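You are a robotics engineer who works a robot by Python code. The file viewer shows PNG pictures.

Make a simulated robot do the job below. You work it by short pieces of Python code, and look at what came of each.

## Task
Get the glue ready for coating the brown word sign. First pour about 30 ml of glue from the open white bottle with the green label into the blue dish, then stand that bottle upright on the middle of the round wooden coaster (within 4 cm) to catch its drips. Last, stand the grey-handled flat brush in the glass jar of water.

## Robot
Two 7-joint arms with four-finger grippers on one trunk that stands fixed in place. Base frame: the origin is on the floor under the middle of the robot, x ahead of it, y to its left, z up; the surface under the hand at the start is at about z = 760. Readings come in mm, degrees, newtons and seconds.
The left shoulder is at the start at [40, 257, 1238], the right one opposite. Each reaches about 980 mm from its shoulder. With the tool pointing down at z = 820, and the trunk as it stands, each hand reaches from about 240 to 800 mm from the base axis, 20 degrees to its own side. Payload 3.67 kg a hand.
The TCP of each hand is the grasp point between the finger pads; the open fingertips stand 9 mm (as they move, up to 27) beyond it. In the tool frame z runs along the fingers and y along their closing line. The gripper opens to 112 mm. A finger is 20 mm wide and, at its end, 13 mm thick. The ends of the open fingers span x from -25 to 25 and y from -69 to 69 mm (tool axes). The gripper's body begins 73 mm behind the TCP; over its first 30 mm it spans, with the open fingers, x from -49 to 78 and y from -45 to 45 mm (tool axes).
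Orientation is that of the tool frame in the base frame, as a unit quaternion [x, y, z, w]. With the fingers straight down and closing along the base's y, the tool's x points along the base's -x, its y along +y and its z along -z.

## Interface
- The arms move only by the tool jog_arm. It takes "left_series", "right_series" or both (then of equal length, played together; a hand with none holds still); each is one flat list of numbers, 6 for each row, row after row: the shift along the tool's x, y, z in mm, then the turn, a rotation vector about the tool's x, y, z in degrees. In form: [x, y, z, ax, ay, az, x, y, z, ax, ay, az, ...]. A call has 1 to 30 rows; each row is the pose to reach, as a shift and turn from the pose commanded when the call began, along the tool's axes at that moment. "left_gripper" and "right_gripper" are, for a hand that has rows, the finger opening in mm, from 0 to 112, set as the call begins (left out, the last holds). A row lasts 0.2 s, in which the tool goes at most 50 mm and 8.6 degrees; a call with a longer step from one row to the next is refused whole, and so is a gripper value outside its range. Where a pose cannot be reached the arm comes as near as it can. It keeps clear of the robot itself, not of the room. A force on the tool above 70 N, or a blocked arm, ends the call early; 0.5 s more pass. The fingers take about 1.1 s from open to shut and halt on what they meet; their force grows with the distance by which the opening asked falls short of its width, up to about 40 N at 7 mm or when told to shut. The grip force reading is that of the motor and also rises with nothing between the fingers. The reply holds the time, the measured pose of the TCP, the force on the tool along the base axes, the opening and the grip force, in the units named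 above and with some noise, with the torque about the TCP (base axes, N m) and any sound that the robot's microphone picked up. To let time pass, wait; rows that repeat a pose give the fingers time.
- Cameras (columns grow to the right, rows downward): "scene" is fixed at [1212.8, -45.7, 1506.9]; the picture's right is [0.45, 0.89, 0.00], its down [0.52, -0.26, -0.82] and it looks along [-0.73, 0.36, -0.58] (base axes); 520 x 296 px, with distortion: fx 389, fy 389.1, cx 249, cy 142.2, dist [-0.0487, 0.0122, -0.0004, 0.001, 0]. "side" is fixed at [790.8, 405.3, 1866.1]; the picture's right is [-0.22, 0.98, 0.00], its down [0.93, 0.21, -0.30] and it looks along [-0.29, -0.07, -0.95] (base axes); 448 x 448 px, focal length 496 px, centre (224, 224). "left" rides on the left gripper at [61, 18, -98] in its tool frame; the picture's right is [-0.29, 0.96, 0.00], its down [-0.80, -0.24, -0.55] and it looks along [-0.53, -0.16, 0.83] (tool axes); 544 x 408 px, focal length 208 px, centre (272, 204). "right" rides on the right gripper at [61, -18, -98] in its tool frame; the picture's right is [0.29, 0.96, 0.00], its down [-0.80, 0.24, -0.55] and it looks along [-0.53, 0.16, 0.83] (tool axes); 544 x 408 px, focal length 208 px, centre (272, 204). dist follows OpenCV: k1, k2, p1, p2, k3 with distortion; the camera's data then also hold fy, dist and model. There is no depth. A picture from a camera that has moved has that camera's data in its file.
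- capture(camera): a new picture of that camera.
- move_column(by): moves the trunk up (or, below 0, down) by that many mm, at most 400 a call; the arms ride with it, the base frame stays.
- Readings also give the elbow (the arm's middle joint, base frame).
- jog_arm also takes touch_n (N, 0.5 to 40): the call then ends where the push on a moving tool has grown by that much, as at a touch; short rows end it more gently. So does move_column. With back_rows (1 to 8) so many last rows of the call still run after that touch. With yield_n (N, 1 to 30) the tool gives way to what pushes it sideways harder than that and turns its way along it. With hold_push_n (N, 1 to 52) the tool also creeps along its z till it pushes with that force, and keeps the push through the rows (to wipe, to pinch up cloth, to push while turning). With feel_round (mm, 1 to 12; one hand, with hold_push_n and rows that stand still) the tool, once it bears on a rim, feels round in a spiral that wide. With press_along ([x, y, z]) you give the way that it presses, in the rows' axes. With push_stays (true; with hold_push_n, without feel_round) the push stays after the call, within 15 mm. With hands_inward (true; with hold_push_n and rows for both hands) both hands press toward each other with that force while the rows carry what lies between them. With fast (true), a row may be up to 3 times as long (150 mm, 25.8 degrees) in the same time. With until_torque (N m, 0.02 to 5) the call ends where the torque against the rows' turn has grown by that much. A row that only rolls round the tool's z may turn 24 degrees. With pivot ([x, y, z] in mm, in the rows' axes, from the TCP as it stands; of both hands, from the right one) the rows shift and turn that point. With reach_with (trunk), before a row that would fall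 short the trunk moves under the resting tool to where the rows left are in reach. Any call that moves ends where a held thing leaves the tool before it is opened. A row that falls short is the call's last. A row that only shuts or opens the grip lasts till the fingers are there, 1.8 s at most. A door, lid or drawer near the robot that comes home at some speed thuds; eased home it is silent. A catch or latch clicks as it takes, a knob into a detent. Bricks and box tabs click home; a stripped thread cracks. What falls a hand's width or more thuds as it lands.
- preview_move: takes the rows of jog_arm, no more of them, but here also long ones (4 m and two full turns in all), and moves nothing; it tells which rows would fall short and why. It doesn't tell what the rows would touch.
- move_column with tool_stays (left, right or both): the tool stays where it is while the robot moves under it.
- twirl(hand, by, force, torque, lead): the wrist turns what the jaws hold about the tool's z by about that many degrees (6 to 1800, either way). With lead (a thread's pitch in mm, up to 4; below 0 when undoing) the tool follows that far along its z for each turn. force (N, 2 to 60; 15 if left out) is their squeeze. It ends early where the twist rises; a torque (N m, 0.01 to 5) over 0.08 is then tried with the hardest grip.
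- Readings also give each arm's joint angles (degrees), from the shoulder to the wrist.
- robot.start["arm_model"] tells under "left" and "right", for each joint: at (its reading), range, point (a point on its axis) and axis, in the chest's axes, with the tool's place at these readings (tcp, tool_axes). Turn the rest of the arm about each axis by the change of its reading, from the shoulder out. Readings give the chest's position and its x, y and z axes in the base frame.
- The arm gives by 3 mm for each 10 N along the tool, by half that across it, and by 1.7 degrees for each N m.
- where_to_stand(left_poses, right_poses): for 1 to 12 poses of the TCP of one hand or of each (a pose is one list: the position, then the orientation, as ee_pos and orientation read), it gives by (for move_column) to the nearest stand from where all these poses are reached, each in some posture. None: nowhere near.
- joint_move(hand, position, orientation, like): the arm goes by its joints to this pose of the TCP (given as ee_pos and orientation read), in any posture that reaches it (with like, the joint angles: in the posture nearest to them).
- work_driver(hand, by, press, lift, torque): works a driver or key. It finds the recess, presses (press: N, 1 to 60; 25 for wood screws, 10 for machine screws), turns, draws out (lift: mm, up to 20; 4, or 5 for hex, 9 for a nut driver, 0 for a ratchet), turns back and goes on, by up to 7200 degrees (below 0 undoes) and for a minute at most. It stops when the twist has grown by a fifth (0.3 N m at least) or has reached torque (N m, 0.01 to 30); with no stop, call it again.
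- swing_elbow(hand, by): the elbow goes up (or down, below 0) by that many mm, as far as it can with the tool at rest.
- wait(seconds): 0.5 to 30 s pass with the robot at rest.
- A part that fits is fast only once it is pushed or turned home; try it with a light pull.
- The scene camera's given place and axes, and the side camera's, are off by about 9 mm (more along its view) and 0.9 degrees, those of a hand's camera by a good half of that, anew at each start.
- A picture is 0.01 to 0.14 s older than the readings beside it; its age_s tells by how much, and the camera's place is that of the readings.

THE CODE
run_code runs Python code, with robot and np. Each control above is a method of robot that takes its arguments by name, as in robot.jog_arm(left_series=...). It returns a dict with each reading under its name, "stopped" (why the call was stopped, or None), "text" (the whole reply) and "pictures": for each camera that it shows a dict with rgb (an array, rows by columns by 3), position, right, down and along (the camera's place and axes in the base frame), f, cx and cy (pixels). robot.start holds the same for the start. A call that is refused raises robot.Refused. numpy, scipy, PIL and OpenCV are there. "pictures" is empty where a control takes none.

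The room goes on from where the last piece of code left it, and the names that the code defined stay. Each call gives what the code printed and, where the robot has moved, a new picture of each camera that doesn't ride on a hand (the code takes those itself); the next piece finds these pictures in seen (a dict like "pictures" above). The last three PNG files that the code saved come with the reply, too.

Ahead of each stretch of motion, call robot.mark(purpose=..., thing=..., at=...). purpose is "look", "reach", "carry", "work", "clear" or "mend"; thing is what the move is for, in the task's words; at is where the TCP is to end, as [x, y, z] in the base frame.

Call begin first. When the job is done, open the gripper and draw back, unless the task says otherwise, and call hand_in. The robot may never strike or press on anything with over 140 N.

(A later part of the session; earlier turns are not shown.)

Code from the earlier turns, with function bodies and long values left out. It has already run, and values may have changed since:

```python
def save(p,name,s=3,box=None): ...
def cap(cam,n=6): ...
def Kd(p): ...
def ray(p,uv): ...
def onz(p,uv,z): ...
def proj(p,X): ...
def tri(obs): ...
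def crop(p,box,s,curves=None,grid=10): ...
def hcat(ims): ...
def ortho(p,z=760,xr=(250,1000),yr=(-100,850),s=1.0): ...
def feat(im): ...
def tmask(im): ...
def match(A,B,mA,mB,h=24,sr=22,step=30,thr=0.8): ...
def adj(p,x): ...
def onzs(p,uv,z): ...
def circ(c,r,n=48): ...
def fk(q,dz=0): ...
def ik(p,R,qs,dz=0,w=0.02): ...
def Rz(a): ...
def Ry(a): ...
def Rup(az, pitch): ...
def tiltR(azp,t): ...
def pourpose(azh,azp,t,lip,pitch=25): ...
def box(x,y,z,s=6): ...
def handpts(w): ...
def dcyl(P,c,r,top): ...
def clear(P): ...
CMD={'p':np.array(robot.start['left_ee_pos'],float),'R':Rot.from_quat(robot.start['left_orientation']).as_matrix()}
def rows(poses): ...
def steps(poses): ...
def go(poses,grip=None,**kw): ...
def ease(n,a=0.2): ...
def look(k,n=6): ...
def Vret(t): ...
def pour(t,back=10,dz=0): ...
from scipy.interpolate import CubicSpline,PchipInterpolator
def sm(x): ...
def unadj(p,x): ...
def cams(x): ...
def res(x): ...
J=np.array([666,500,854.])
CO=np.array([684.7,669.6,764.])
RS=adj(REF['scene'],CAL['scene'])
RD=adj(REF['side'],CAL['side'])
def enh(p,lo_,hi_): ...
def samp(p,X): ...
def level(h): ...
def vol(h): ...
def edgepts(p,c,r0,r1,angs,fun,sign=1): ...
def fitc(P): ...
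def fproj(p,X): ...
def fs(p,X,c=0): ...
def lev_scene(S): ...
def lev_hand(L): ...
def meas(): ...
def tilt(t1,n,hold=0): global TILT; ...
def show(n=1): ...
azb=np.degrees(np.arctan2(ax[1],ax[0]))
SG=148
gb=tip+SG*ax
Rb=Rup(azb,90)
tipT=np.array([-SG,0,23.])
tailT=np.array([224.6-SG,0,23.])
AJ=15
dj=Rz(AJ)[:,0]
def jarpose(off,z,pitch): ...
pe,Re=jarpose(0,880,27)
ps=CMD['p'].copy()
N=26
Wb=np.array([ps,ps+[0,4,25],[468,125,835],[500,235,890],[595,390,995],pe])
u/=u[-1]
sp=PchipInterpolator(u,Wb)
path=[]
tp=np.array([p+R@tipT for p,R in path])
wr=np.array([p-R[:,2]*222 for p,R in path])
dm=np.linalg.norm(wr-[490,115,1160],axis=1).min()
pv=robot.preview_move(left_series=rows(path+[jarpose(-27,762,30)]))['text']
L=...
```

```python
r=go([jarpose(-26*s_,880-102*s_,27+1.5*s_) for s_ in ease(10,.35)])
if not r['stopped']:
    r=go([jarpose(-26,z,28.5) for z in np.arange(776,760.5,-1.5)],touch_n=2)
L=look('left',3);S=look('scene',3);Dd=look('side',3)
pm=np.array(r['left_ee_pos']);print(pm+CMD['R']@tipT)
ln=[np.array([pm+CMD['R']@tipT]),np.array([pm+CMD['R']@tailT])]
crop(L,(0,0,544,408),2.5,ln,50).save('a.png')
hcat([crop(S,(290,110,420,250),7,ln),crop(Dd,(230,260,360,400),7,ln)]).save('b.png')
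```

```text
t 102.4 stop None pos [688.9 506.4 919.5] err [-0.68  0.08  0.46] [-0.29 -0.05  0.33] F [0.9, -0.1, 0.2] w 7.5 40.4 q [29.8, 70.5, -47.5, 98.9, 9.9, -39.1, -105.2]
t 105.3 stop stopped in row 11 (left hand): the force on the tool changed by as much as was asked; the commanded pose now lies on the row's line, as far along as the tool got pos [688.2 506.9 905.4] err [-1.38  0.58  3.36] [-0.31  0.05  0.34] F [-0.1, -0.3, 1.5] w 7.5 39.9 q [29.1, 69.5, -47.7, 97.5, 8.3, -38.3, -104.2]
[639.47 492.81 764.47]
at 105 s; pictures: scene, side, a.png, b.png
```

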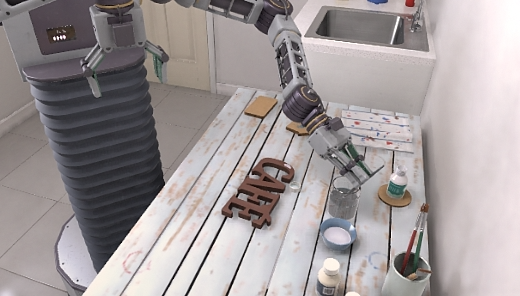

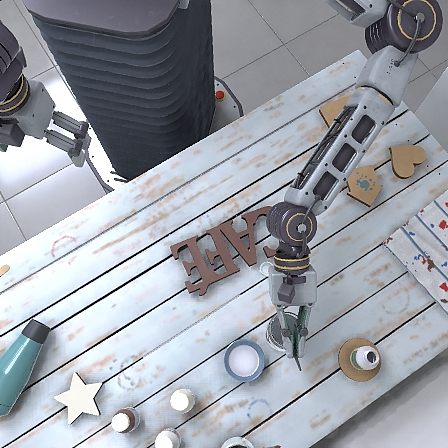

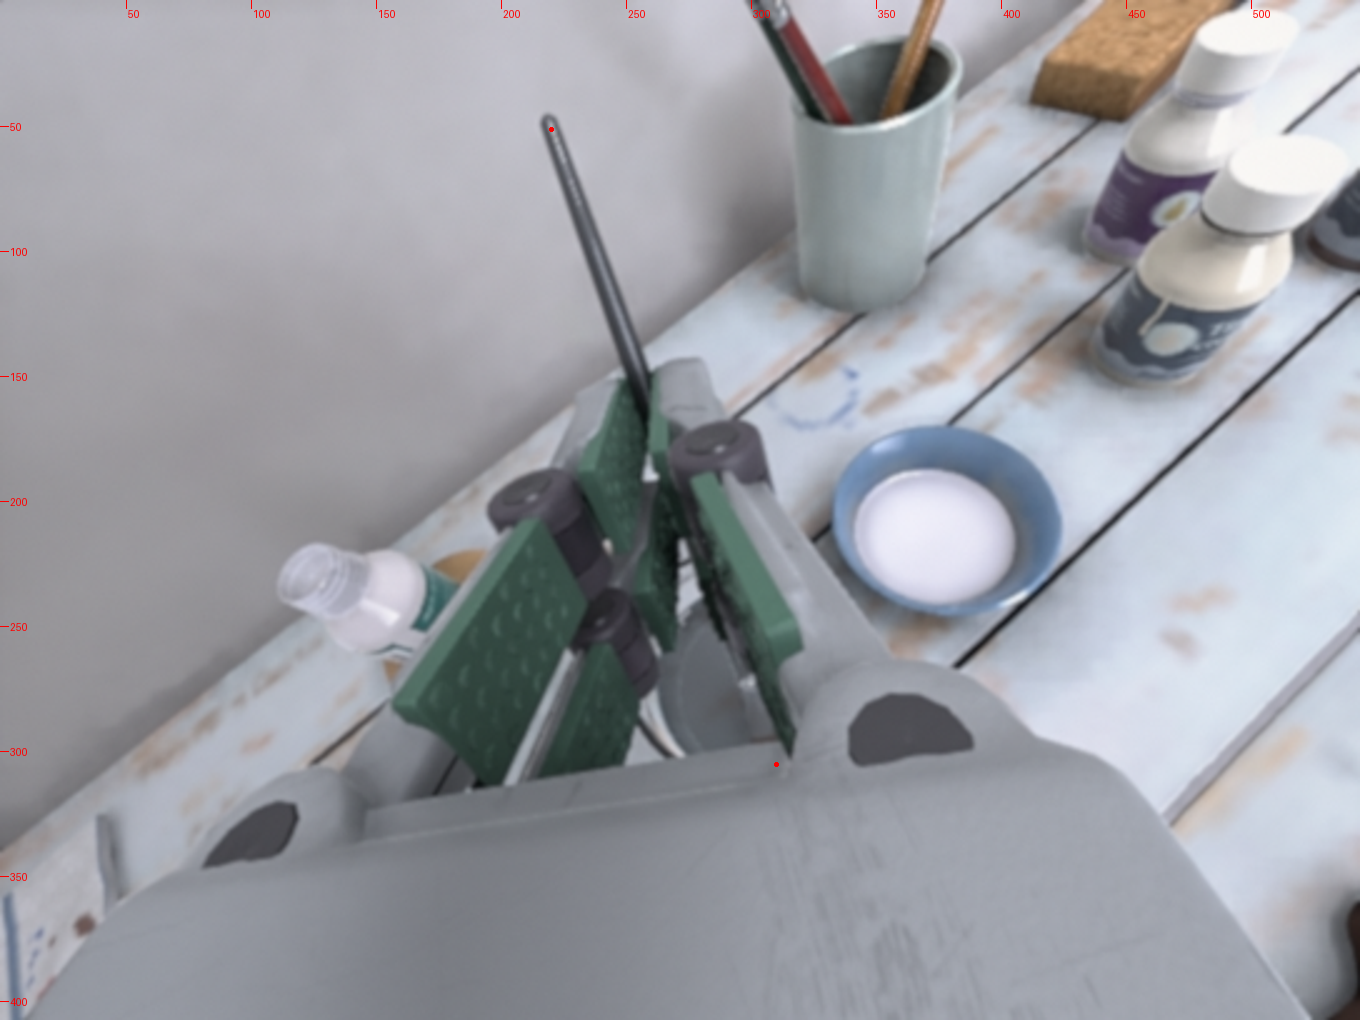

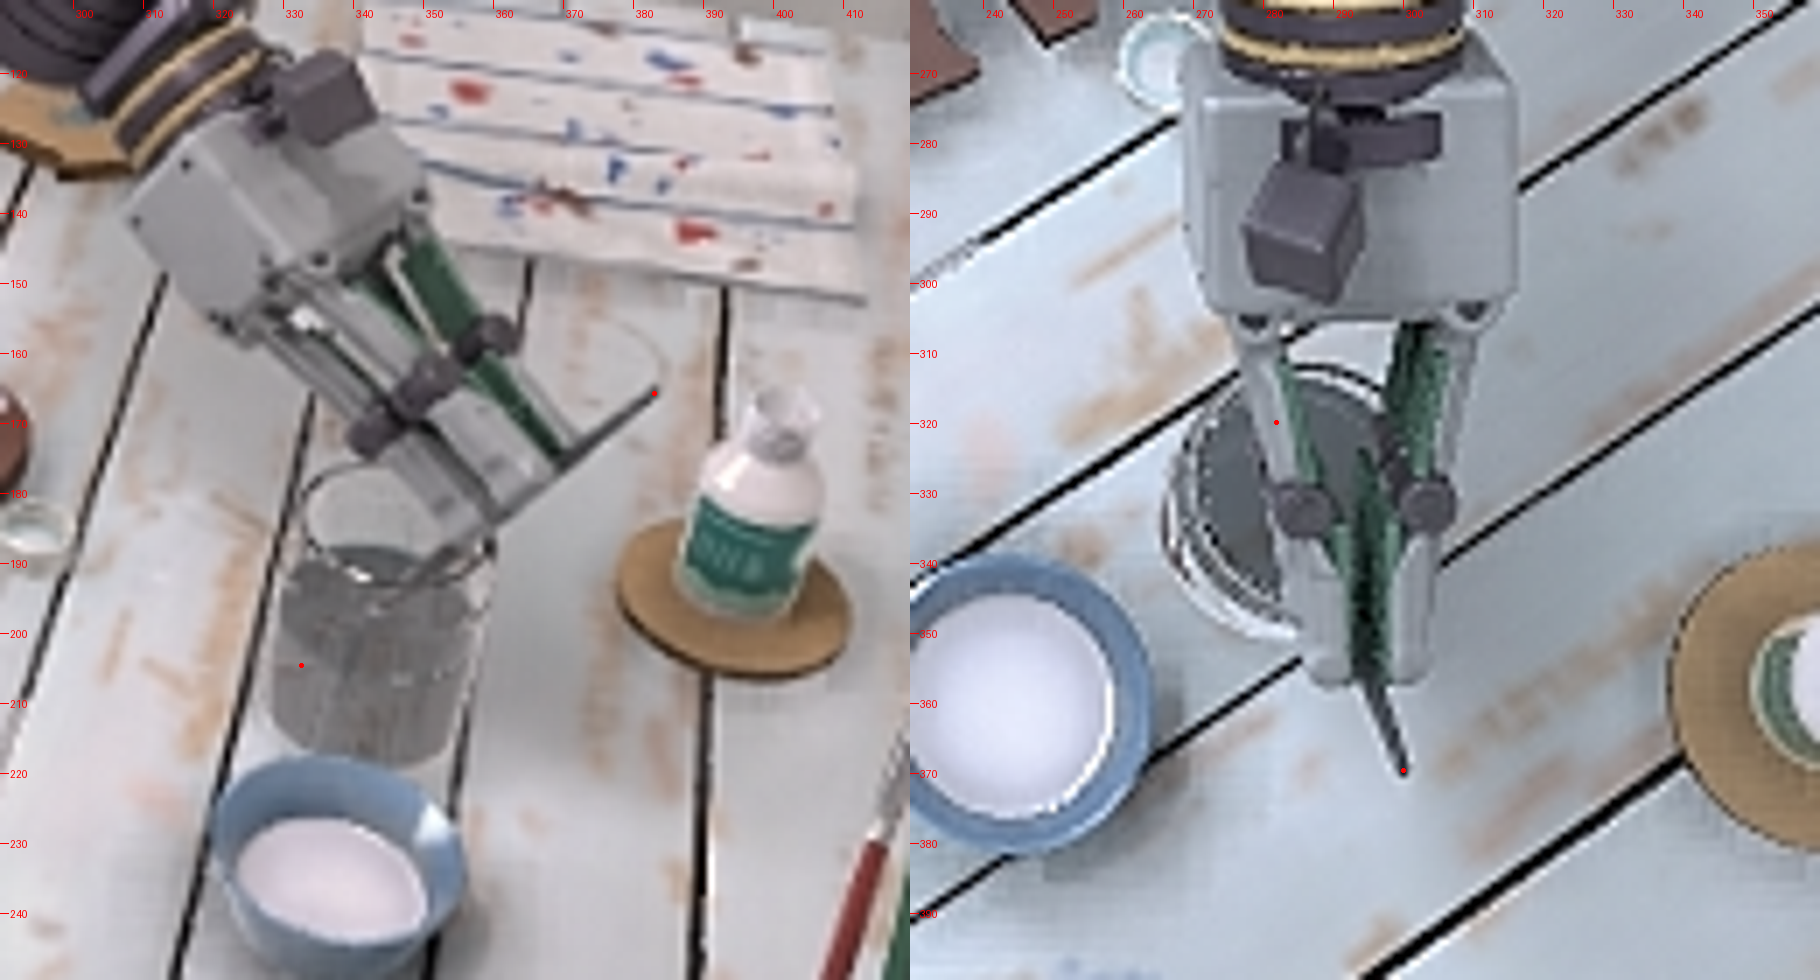

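```python
ps,Rj=jarpose(-26,763,28.5);CMD['p'],CMD['R']=ps,Rj
pe=ps-120*Rj[:,2]+[0,0,50]
robot.mark(purpose='clear',thing='grey-handled flat brush in the jar',at=[float(v) for v in pe])
r=go([(ps,Rj)]*4+[(ps-120*s_*Rj[:,2]+[0,0,50*s_*s_],Rj) for s_ in ease(10,.4)],grip=50)
print(r['text'])
L=look('left',3);S=look('scene',3);Dd=look('side',3)
crop(L,(0,0,544,408),2.5,None,50).save('a.png')
hcat([crop(S,(290,120,420,260),7,[level(10.1)]),crop(Dd,(215,270,395,400),6,[level(10.1),circ(J,33)])]).save('b.png')
print(lev_scene(S))
```

```text
t 108.8 stop None pos [ 588.   481.4 1013. ] err [0.29 2.38 1.7 ] [-0.02 -0.01  0.1 ] F [-0.2, -0.5, -0.7] w 50.2 0.1 q [25.5, 93.7, -44.5, 124.2, 14.5, -45.7, -92.7]
t: 108.8
left_ee_pos: [588.0, 481.4, 1013.0]
left_orientation: [0.852, 0.113, 0.507, -0.067]
left_force: [-0.2, -0.5, -0.7]
left_ft_torque: [0.01, 0.02, -0.04]
left_gripper_width: 50.2
left_grip_force: 0.1
left_joint angles: [25.5, 93.7, -44.5, 124.2, 14.5, -45.7, -92.7]
left_elbow: [62.5, 609.2, 1248.5]
right_ee_pos: [505.4, 51.3, 1170.4]
right_orientation: [0.0, 1.0, -0.001, 0.0]
right_force: [-0.2, 0.0, 0.0]
right_ft_torque: [-0.02, 0.03, -0.02]
right_gripper_width: 112.3
right_grip_force: 0.1
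right_joint angles: [95.0, 15.0, -74.5, 91.0, -84.8, 106.6, -102.6]
right_elbow: [387.3, -315.3, 1276.8]
left joints allow a turn about the tool's z of: [80.0, -260.0]
trunk travel left (down, up): [-359.0, 155.0]
chest position: [5.1, 1.4, 1237.0]
chest axes: [[1.0, 0.0, -0.004], [0.0, 1.0, -0.002], [0.004, 0.002, 1.0]]
(np.float64(10.6), np.float64(31.6), np.float64(2.06))
at 109 s; pictures: scene, side, a.png, b.png
```

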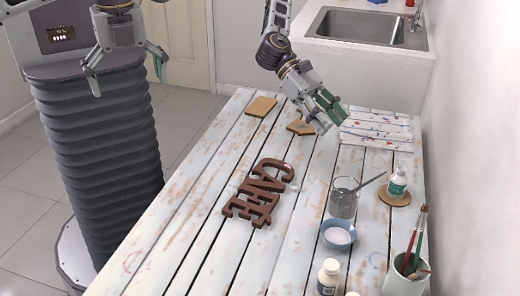

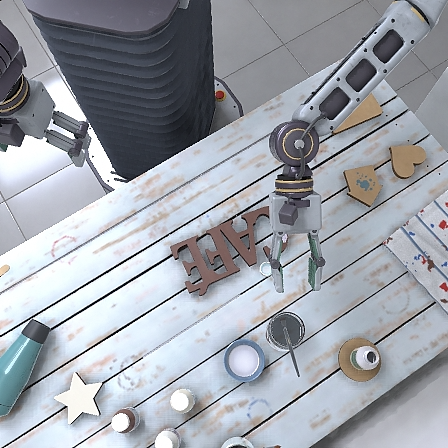

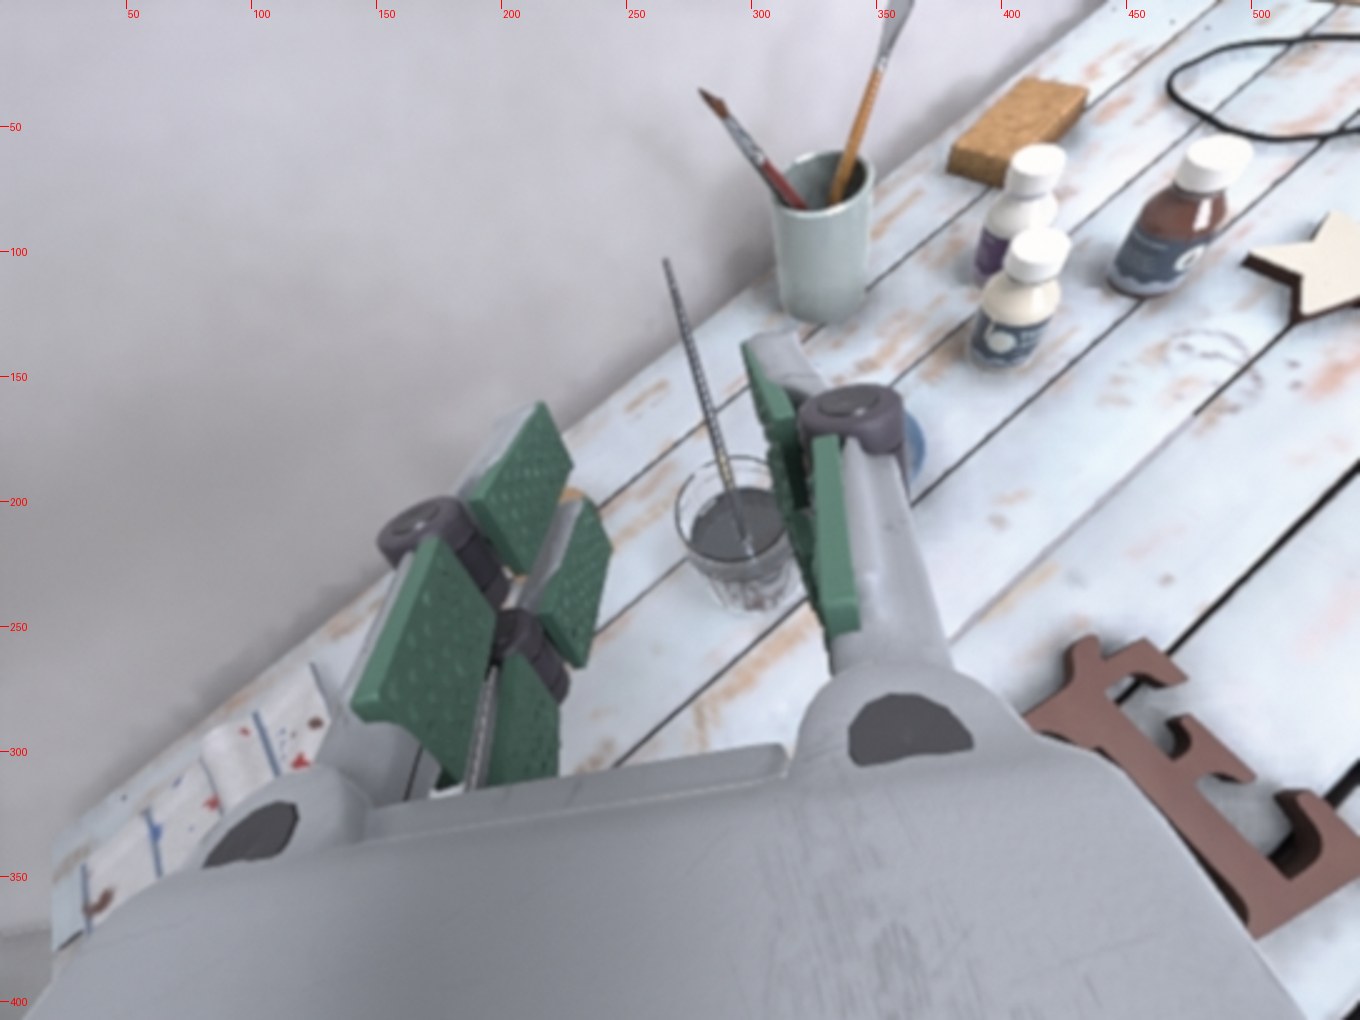

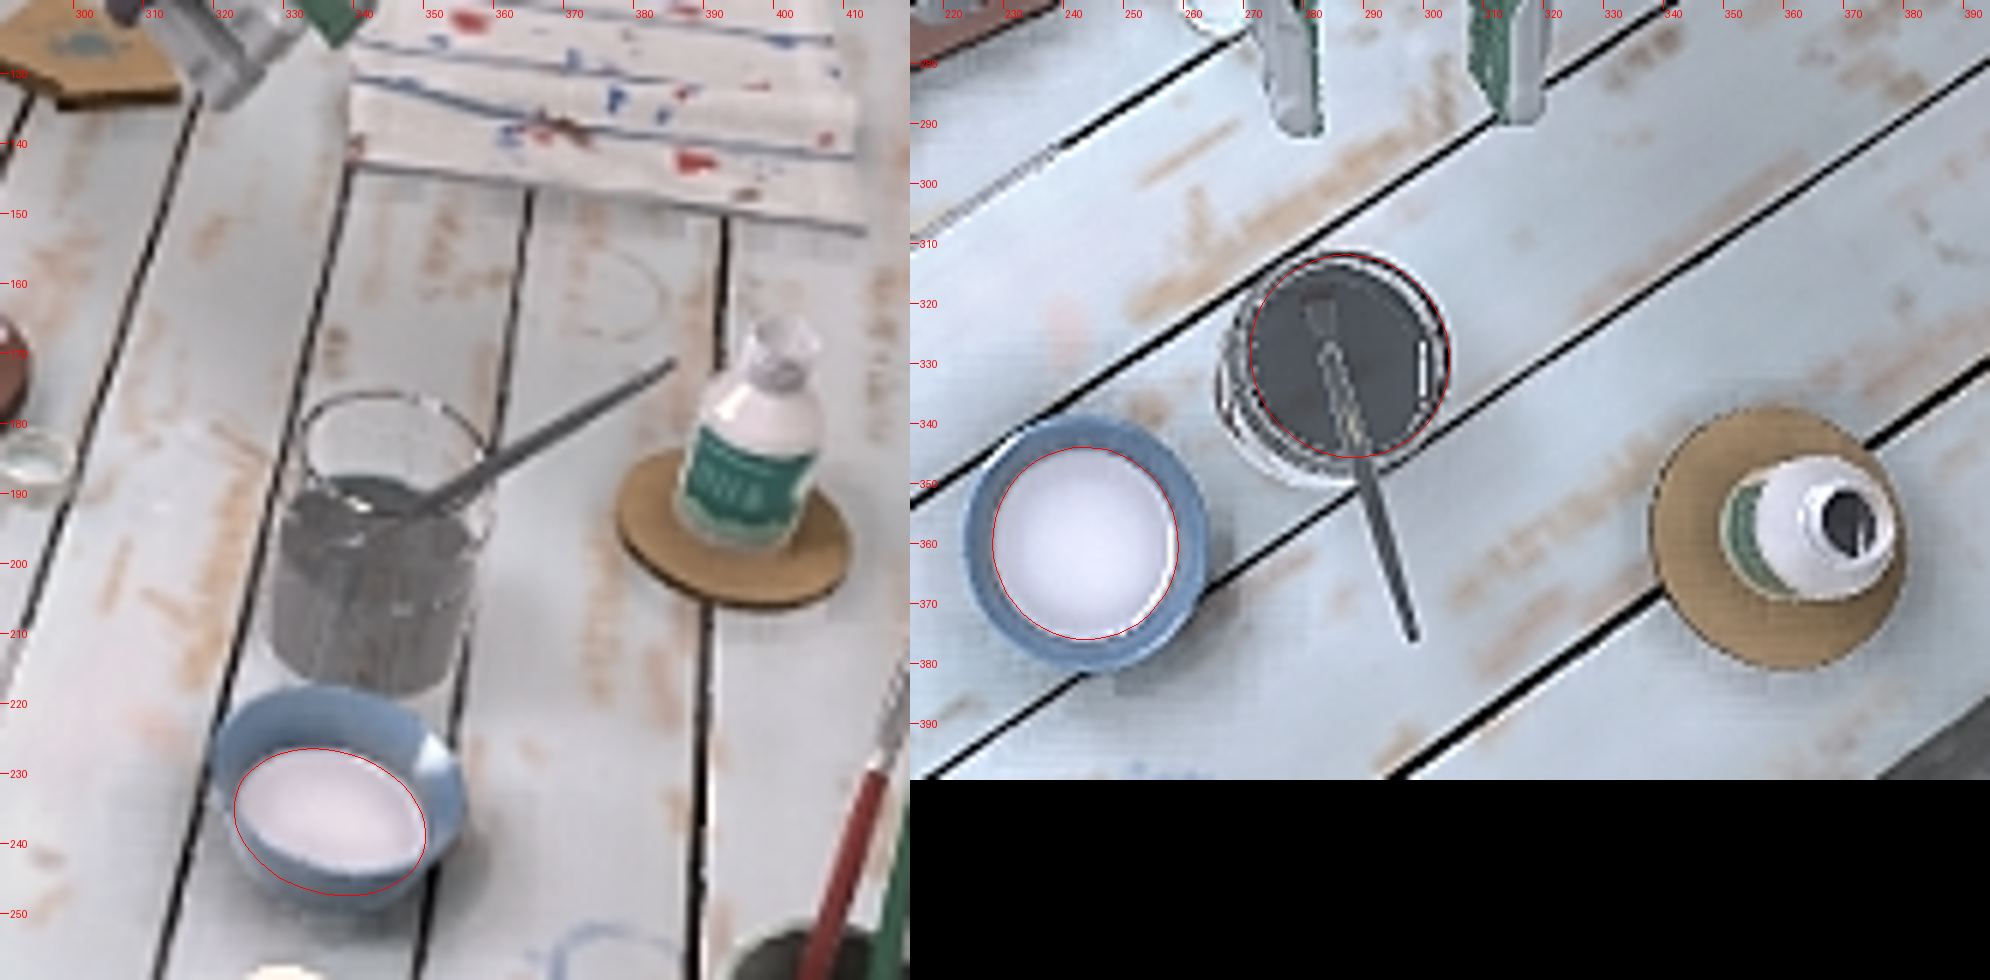

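```python
S=look('scene',4);Dd=look('side',4)
hcat([crop(RD,(0,100,448,448),2.2,None,0),crop(Dd,(0,100,448,448),2.2,None,0)]).save('a.png')
hcat([crop(RS,(110,70,450,296),2.9,None,0),crop(S,(110,70,450,296),2.9,None,0)]).save('b.png')
m=tri([(S,(401.3,167.5)),(Dd,(371.2,356.6))]);print('bottle mouth',m,'coaster',CO,'glue',lev_scene(S))
```

```text
bottle mouth (array([684.47, 666.56, 860.81]), [array([0.2, 0. ]), array([-0.1, -0.2])]) coaster [684.7 669.6 764. ] glue (np.float64(10.6), np.float64(31.6), np.float64(2.06))
at 109 s; pictures: a.png, b.png
```

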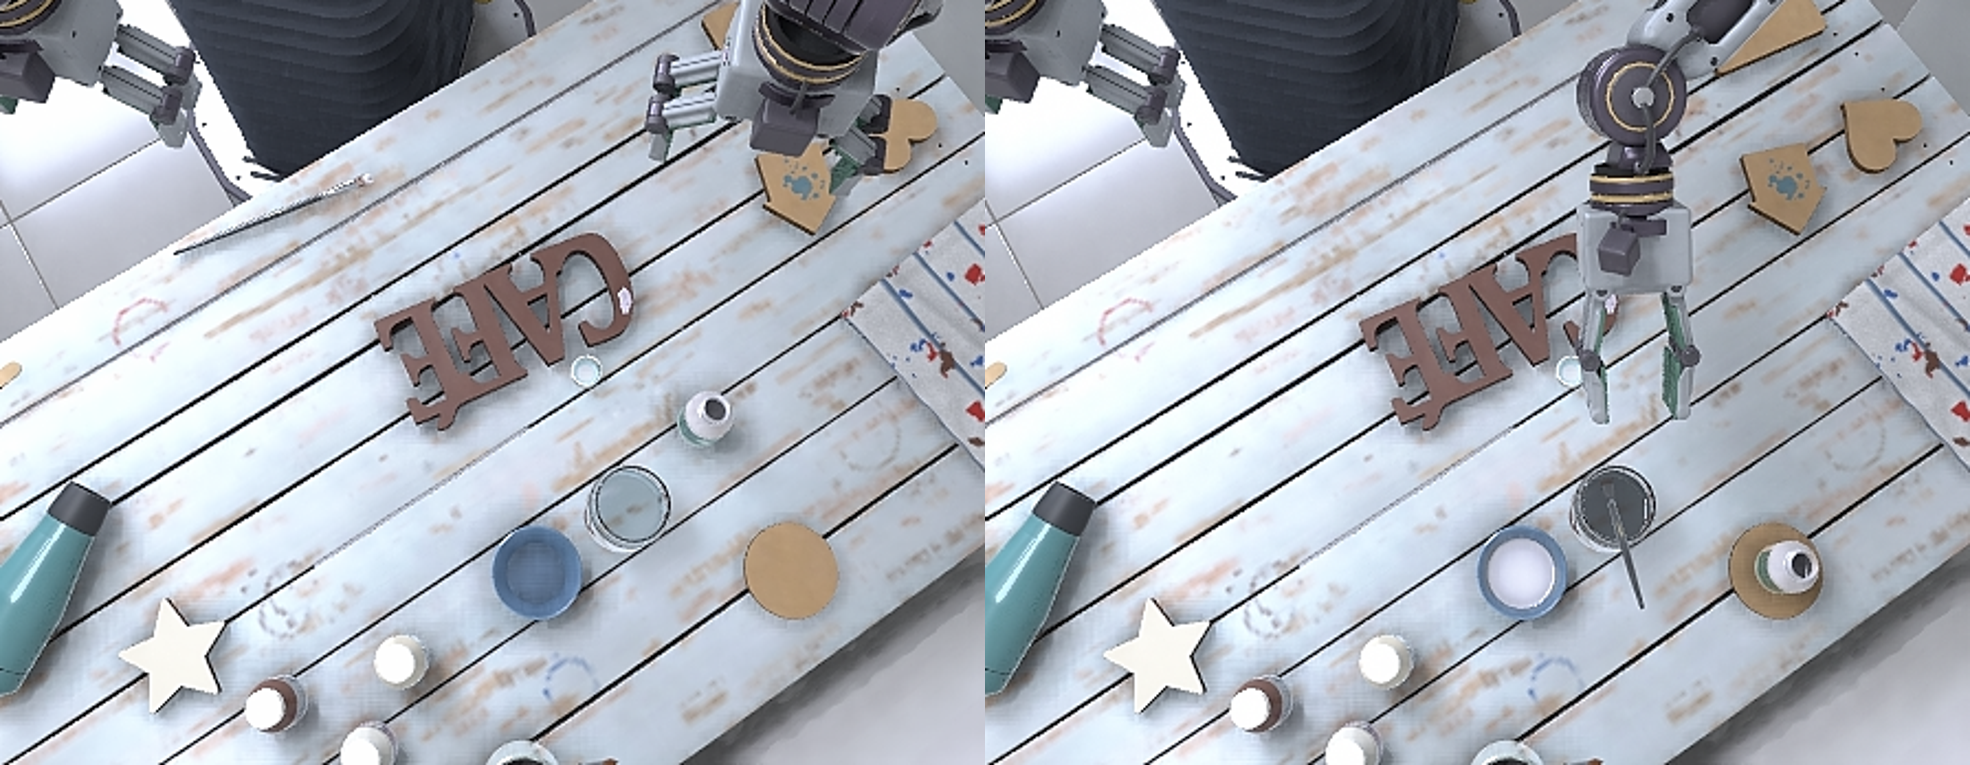

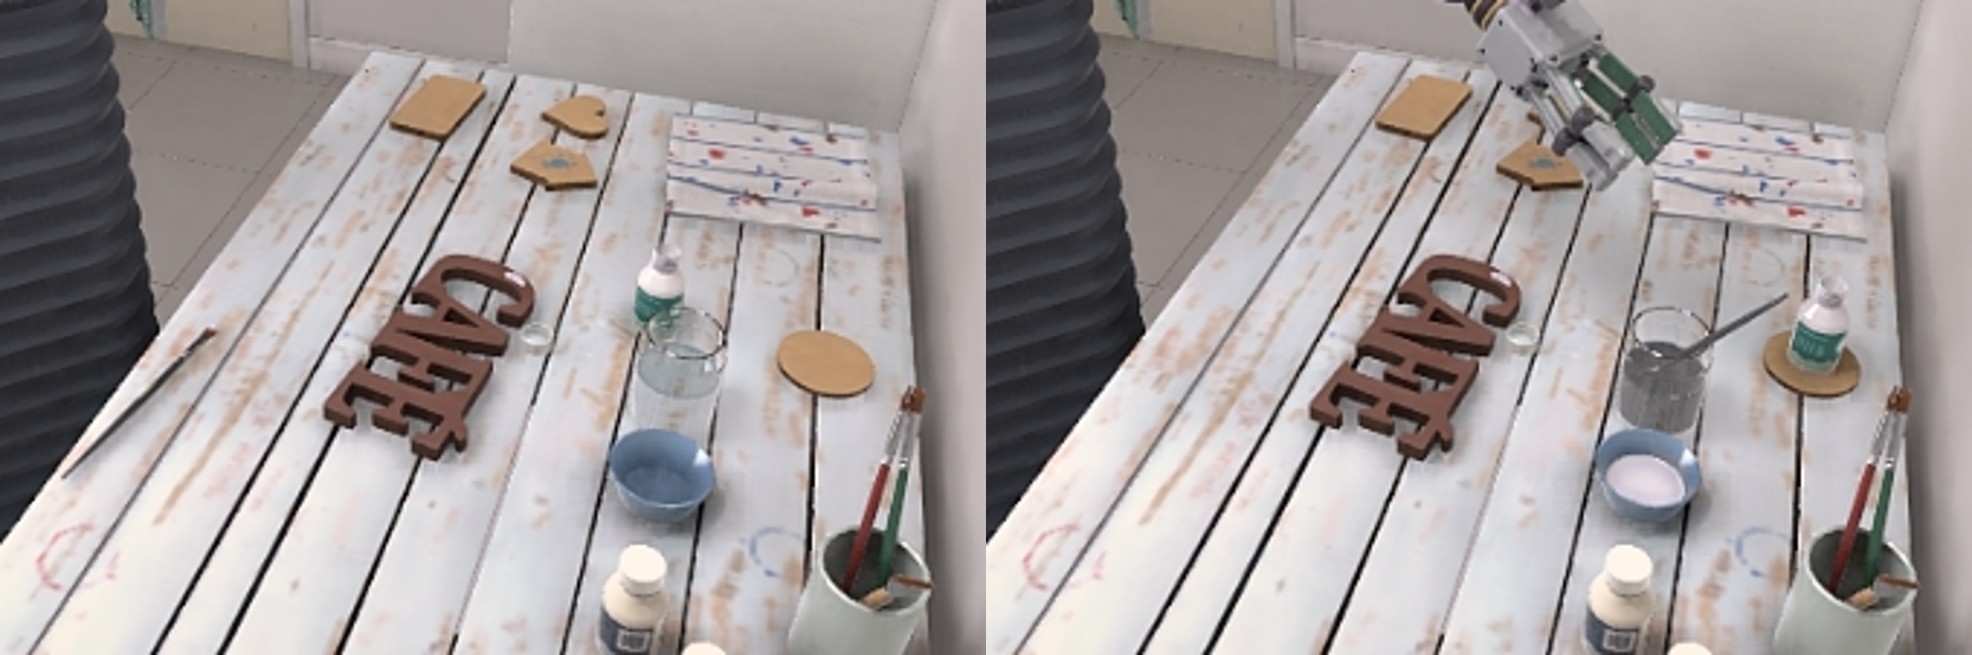

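Request:
hand_in()

```text
Handed in.
```

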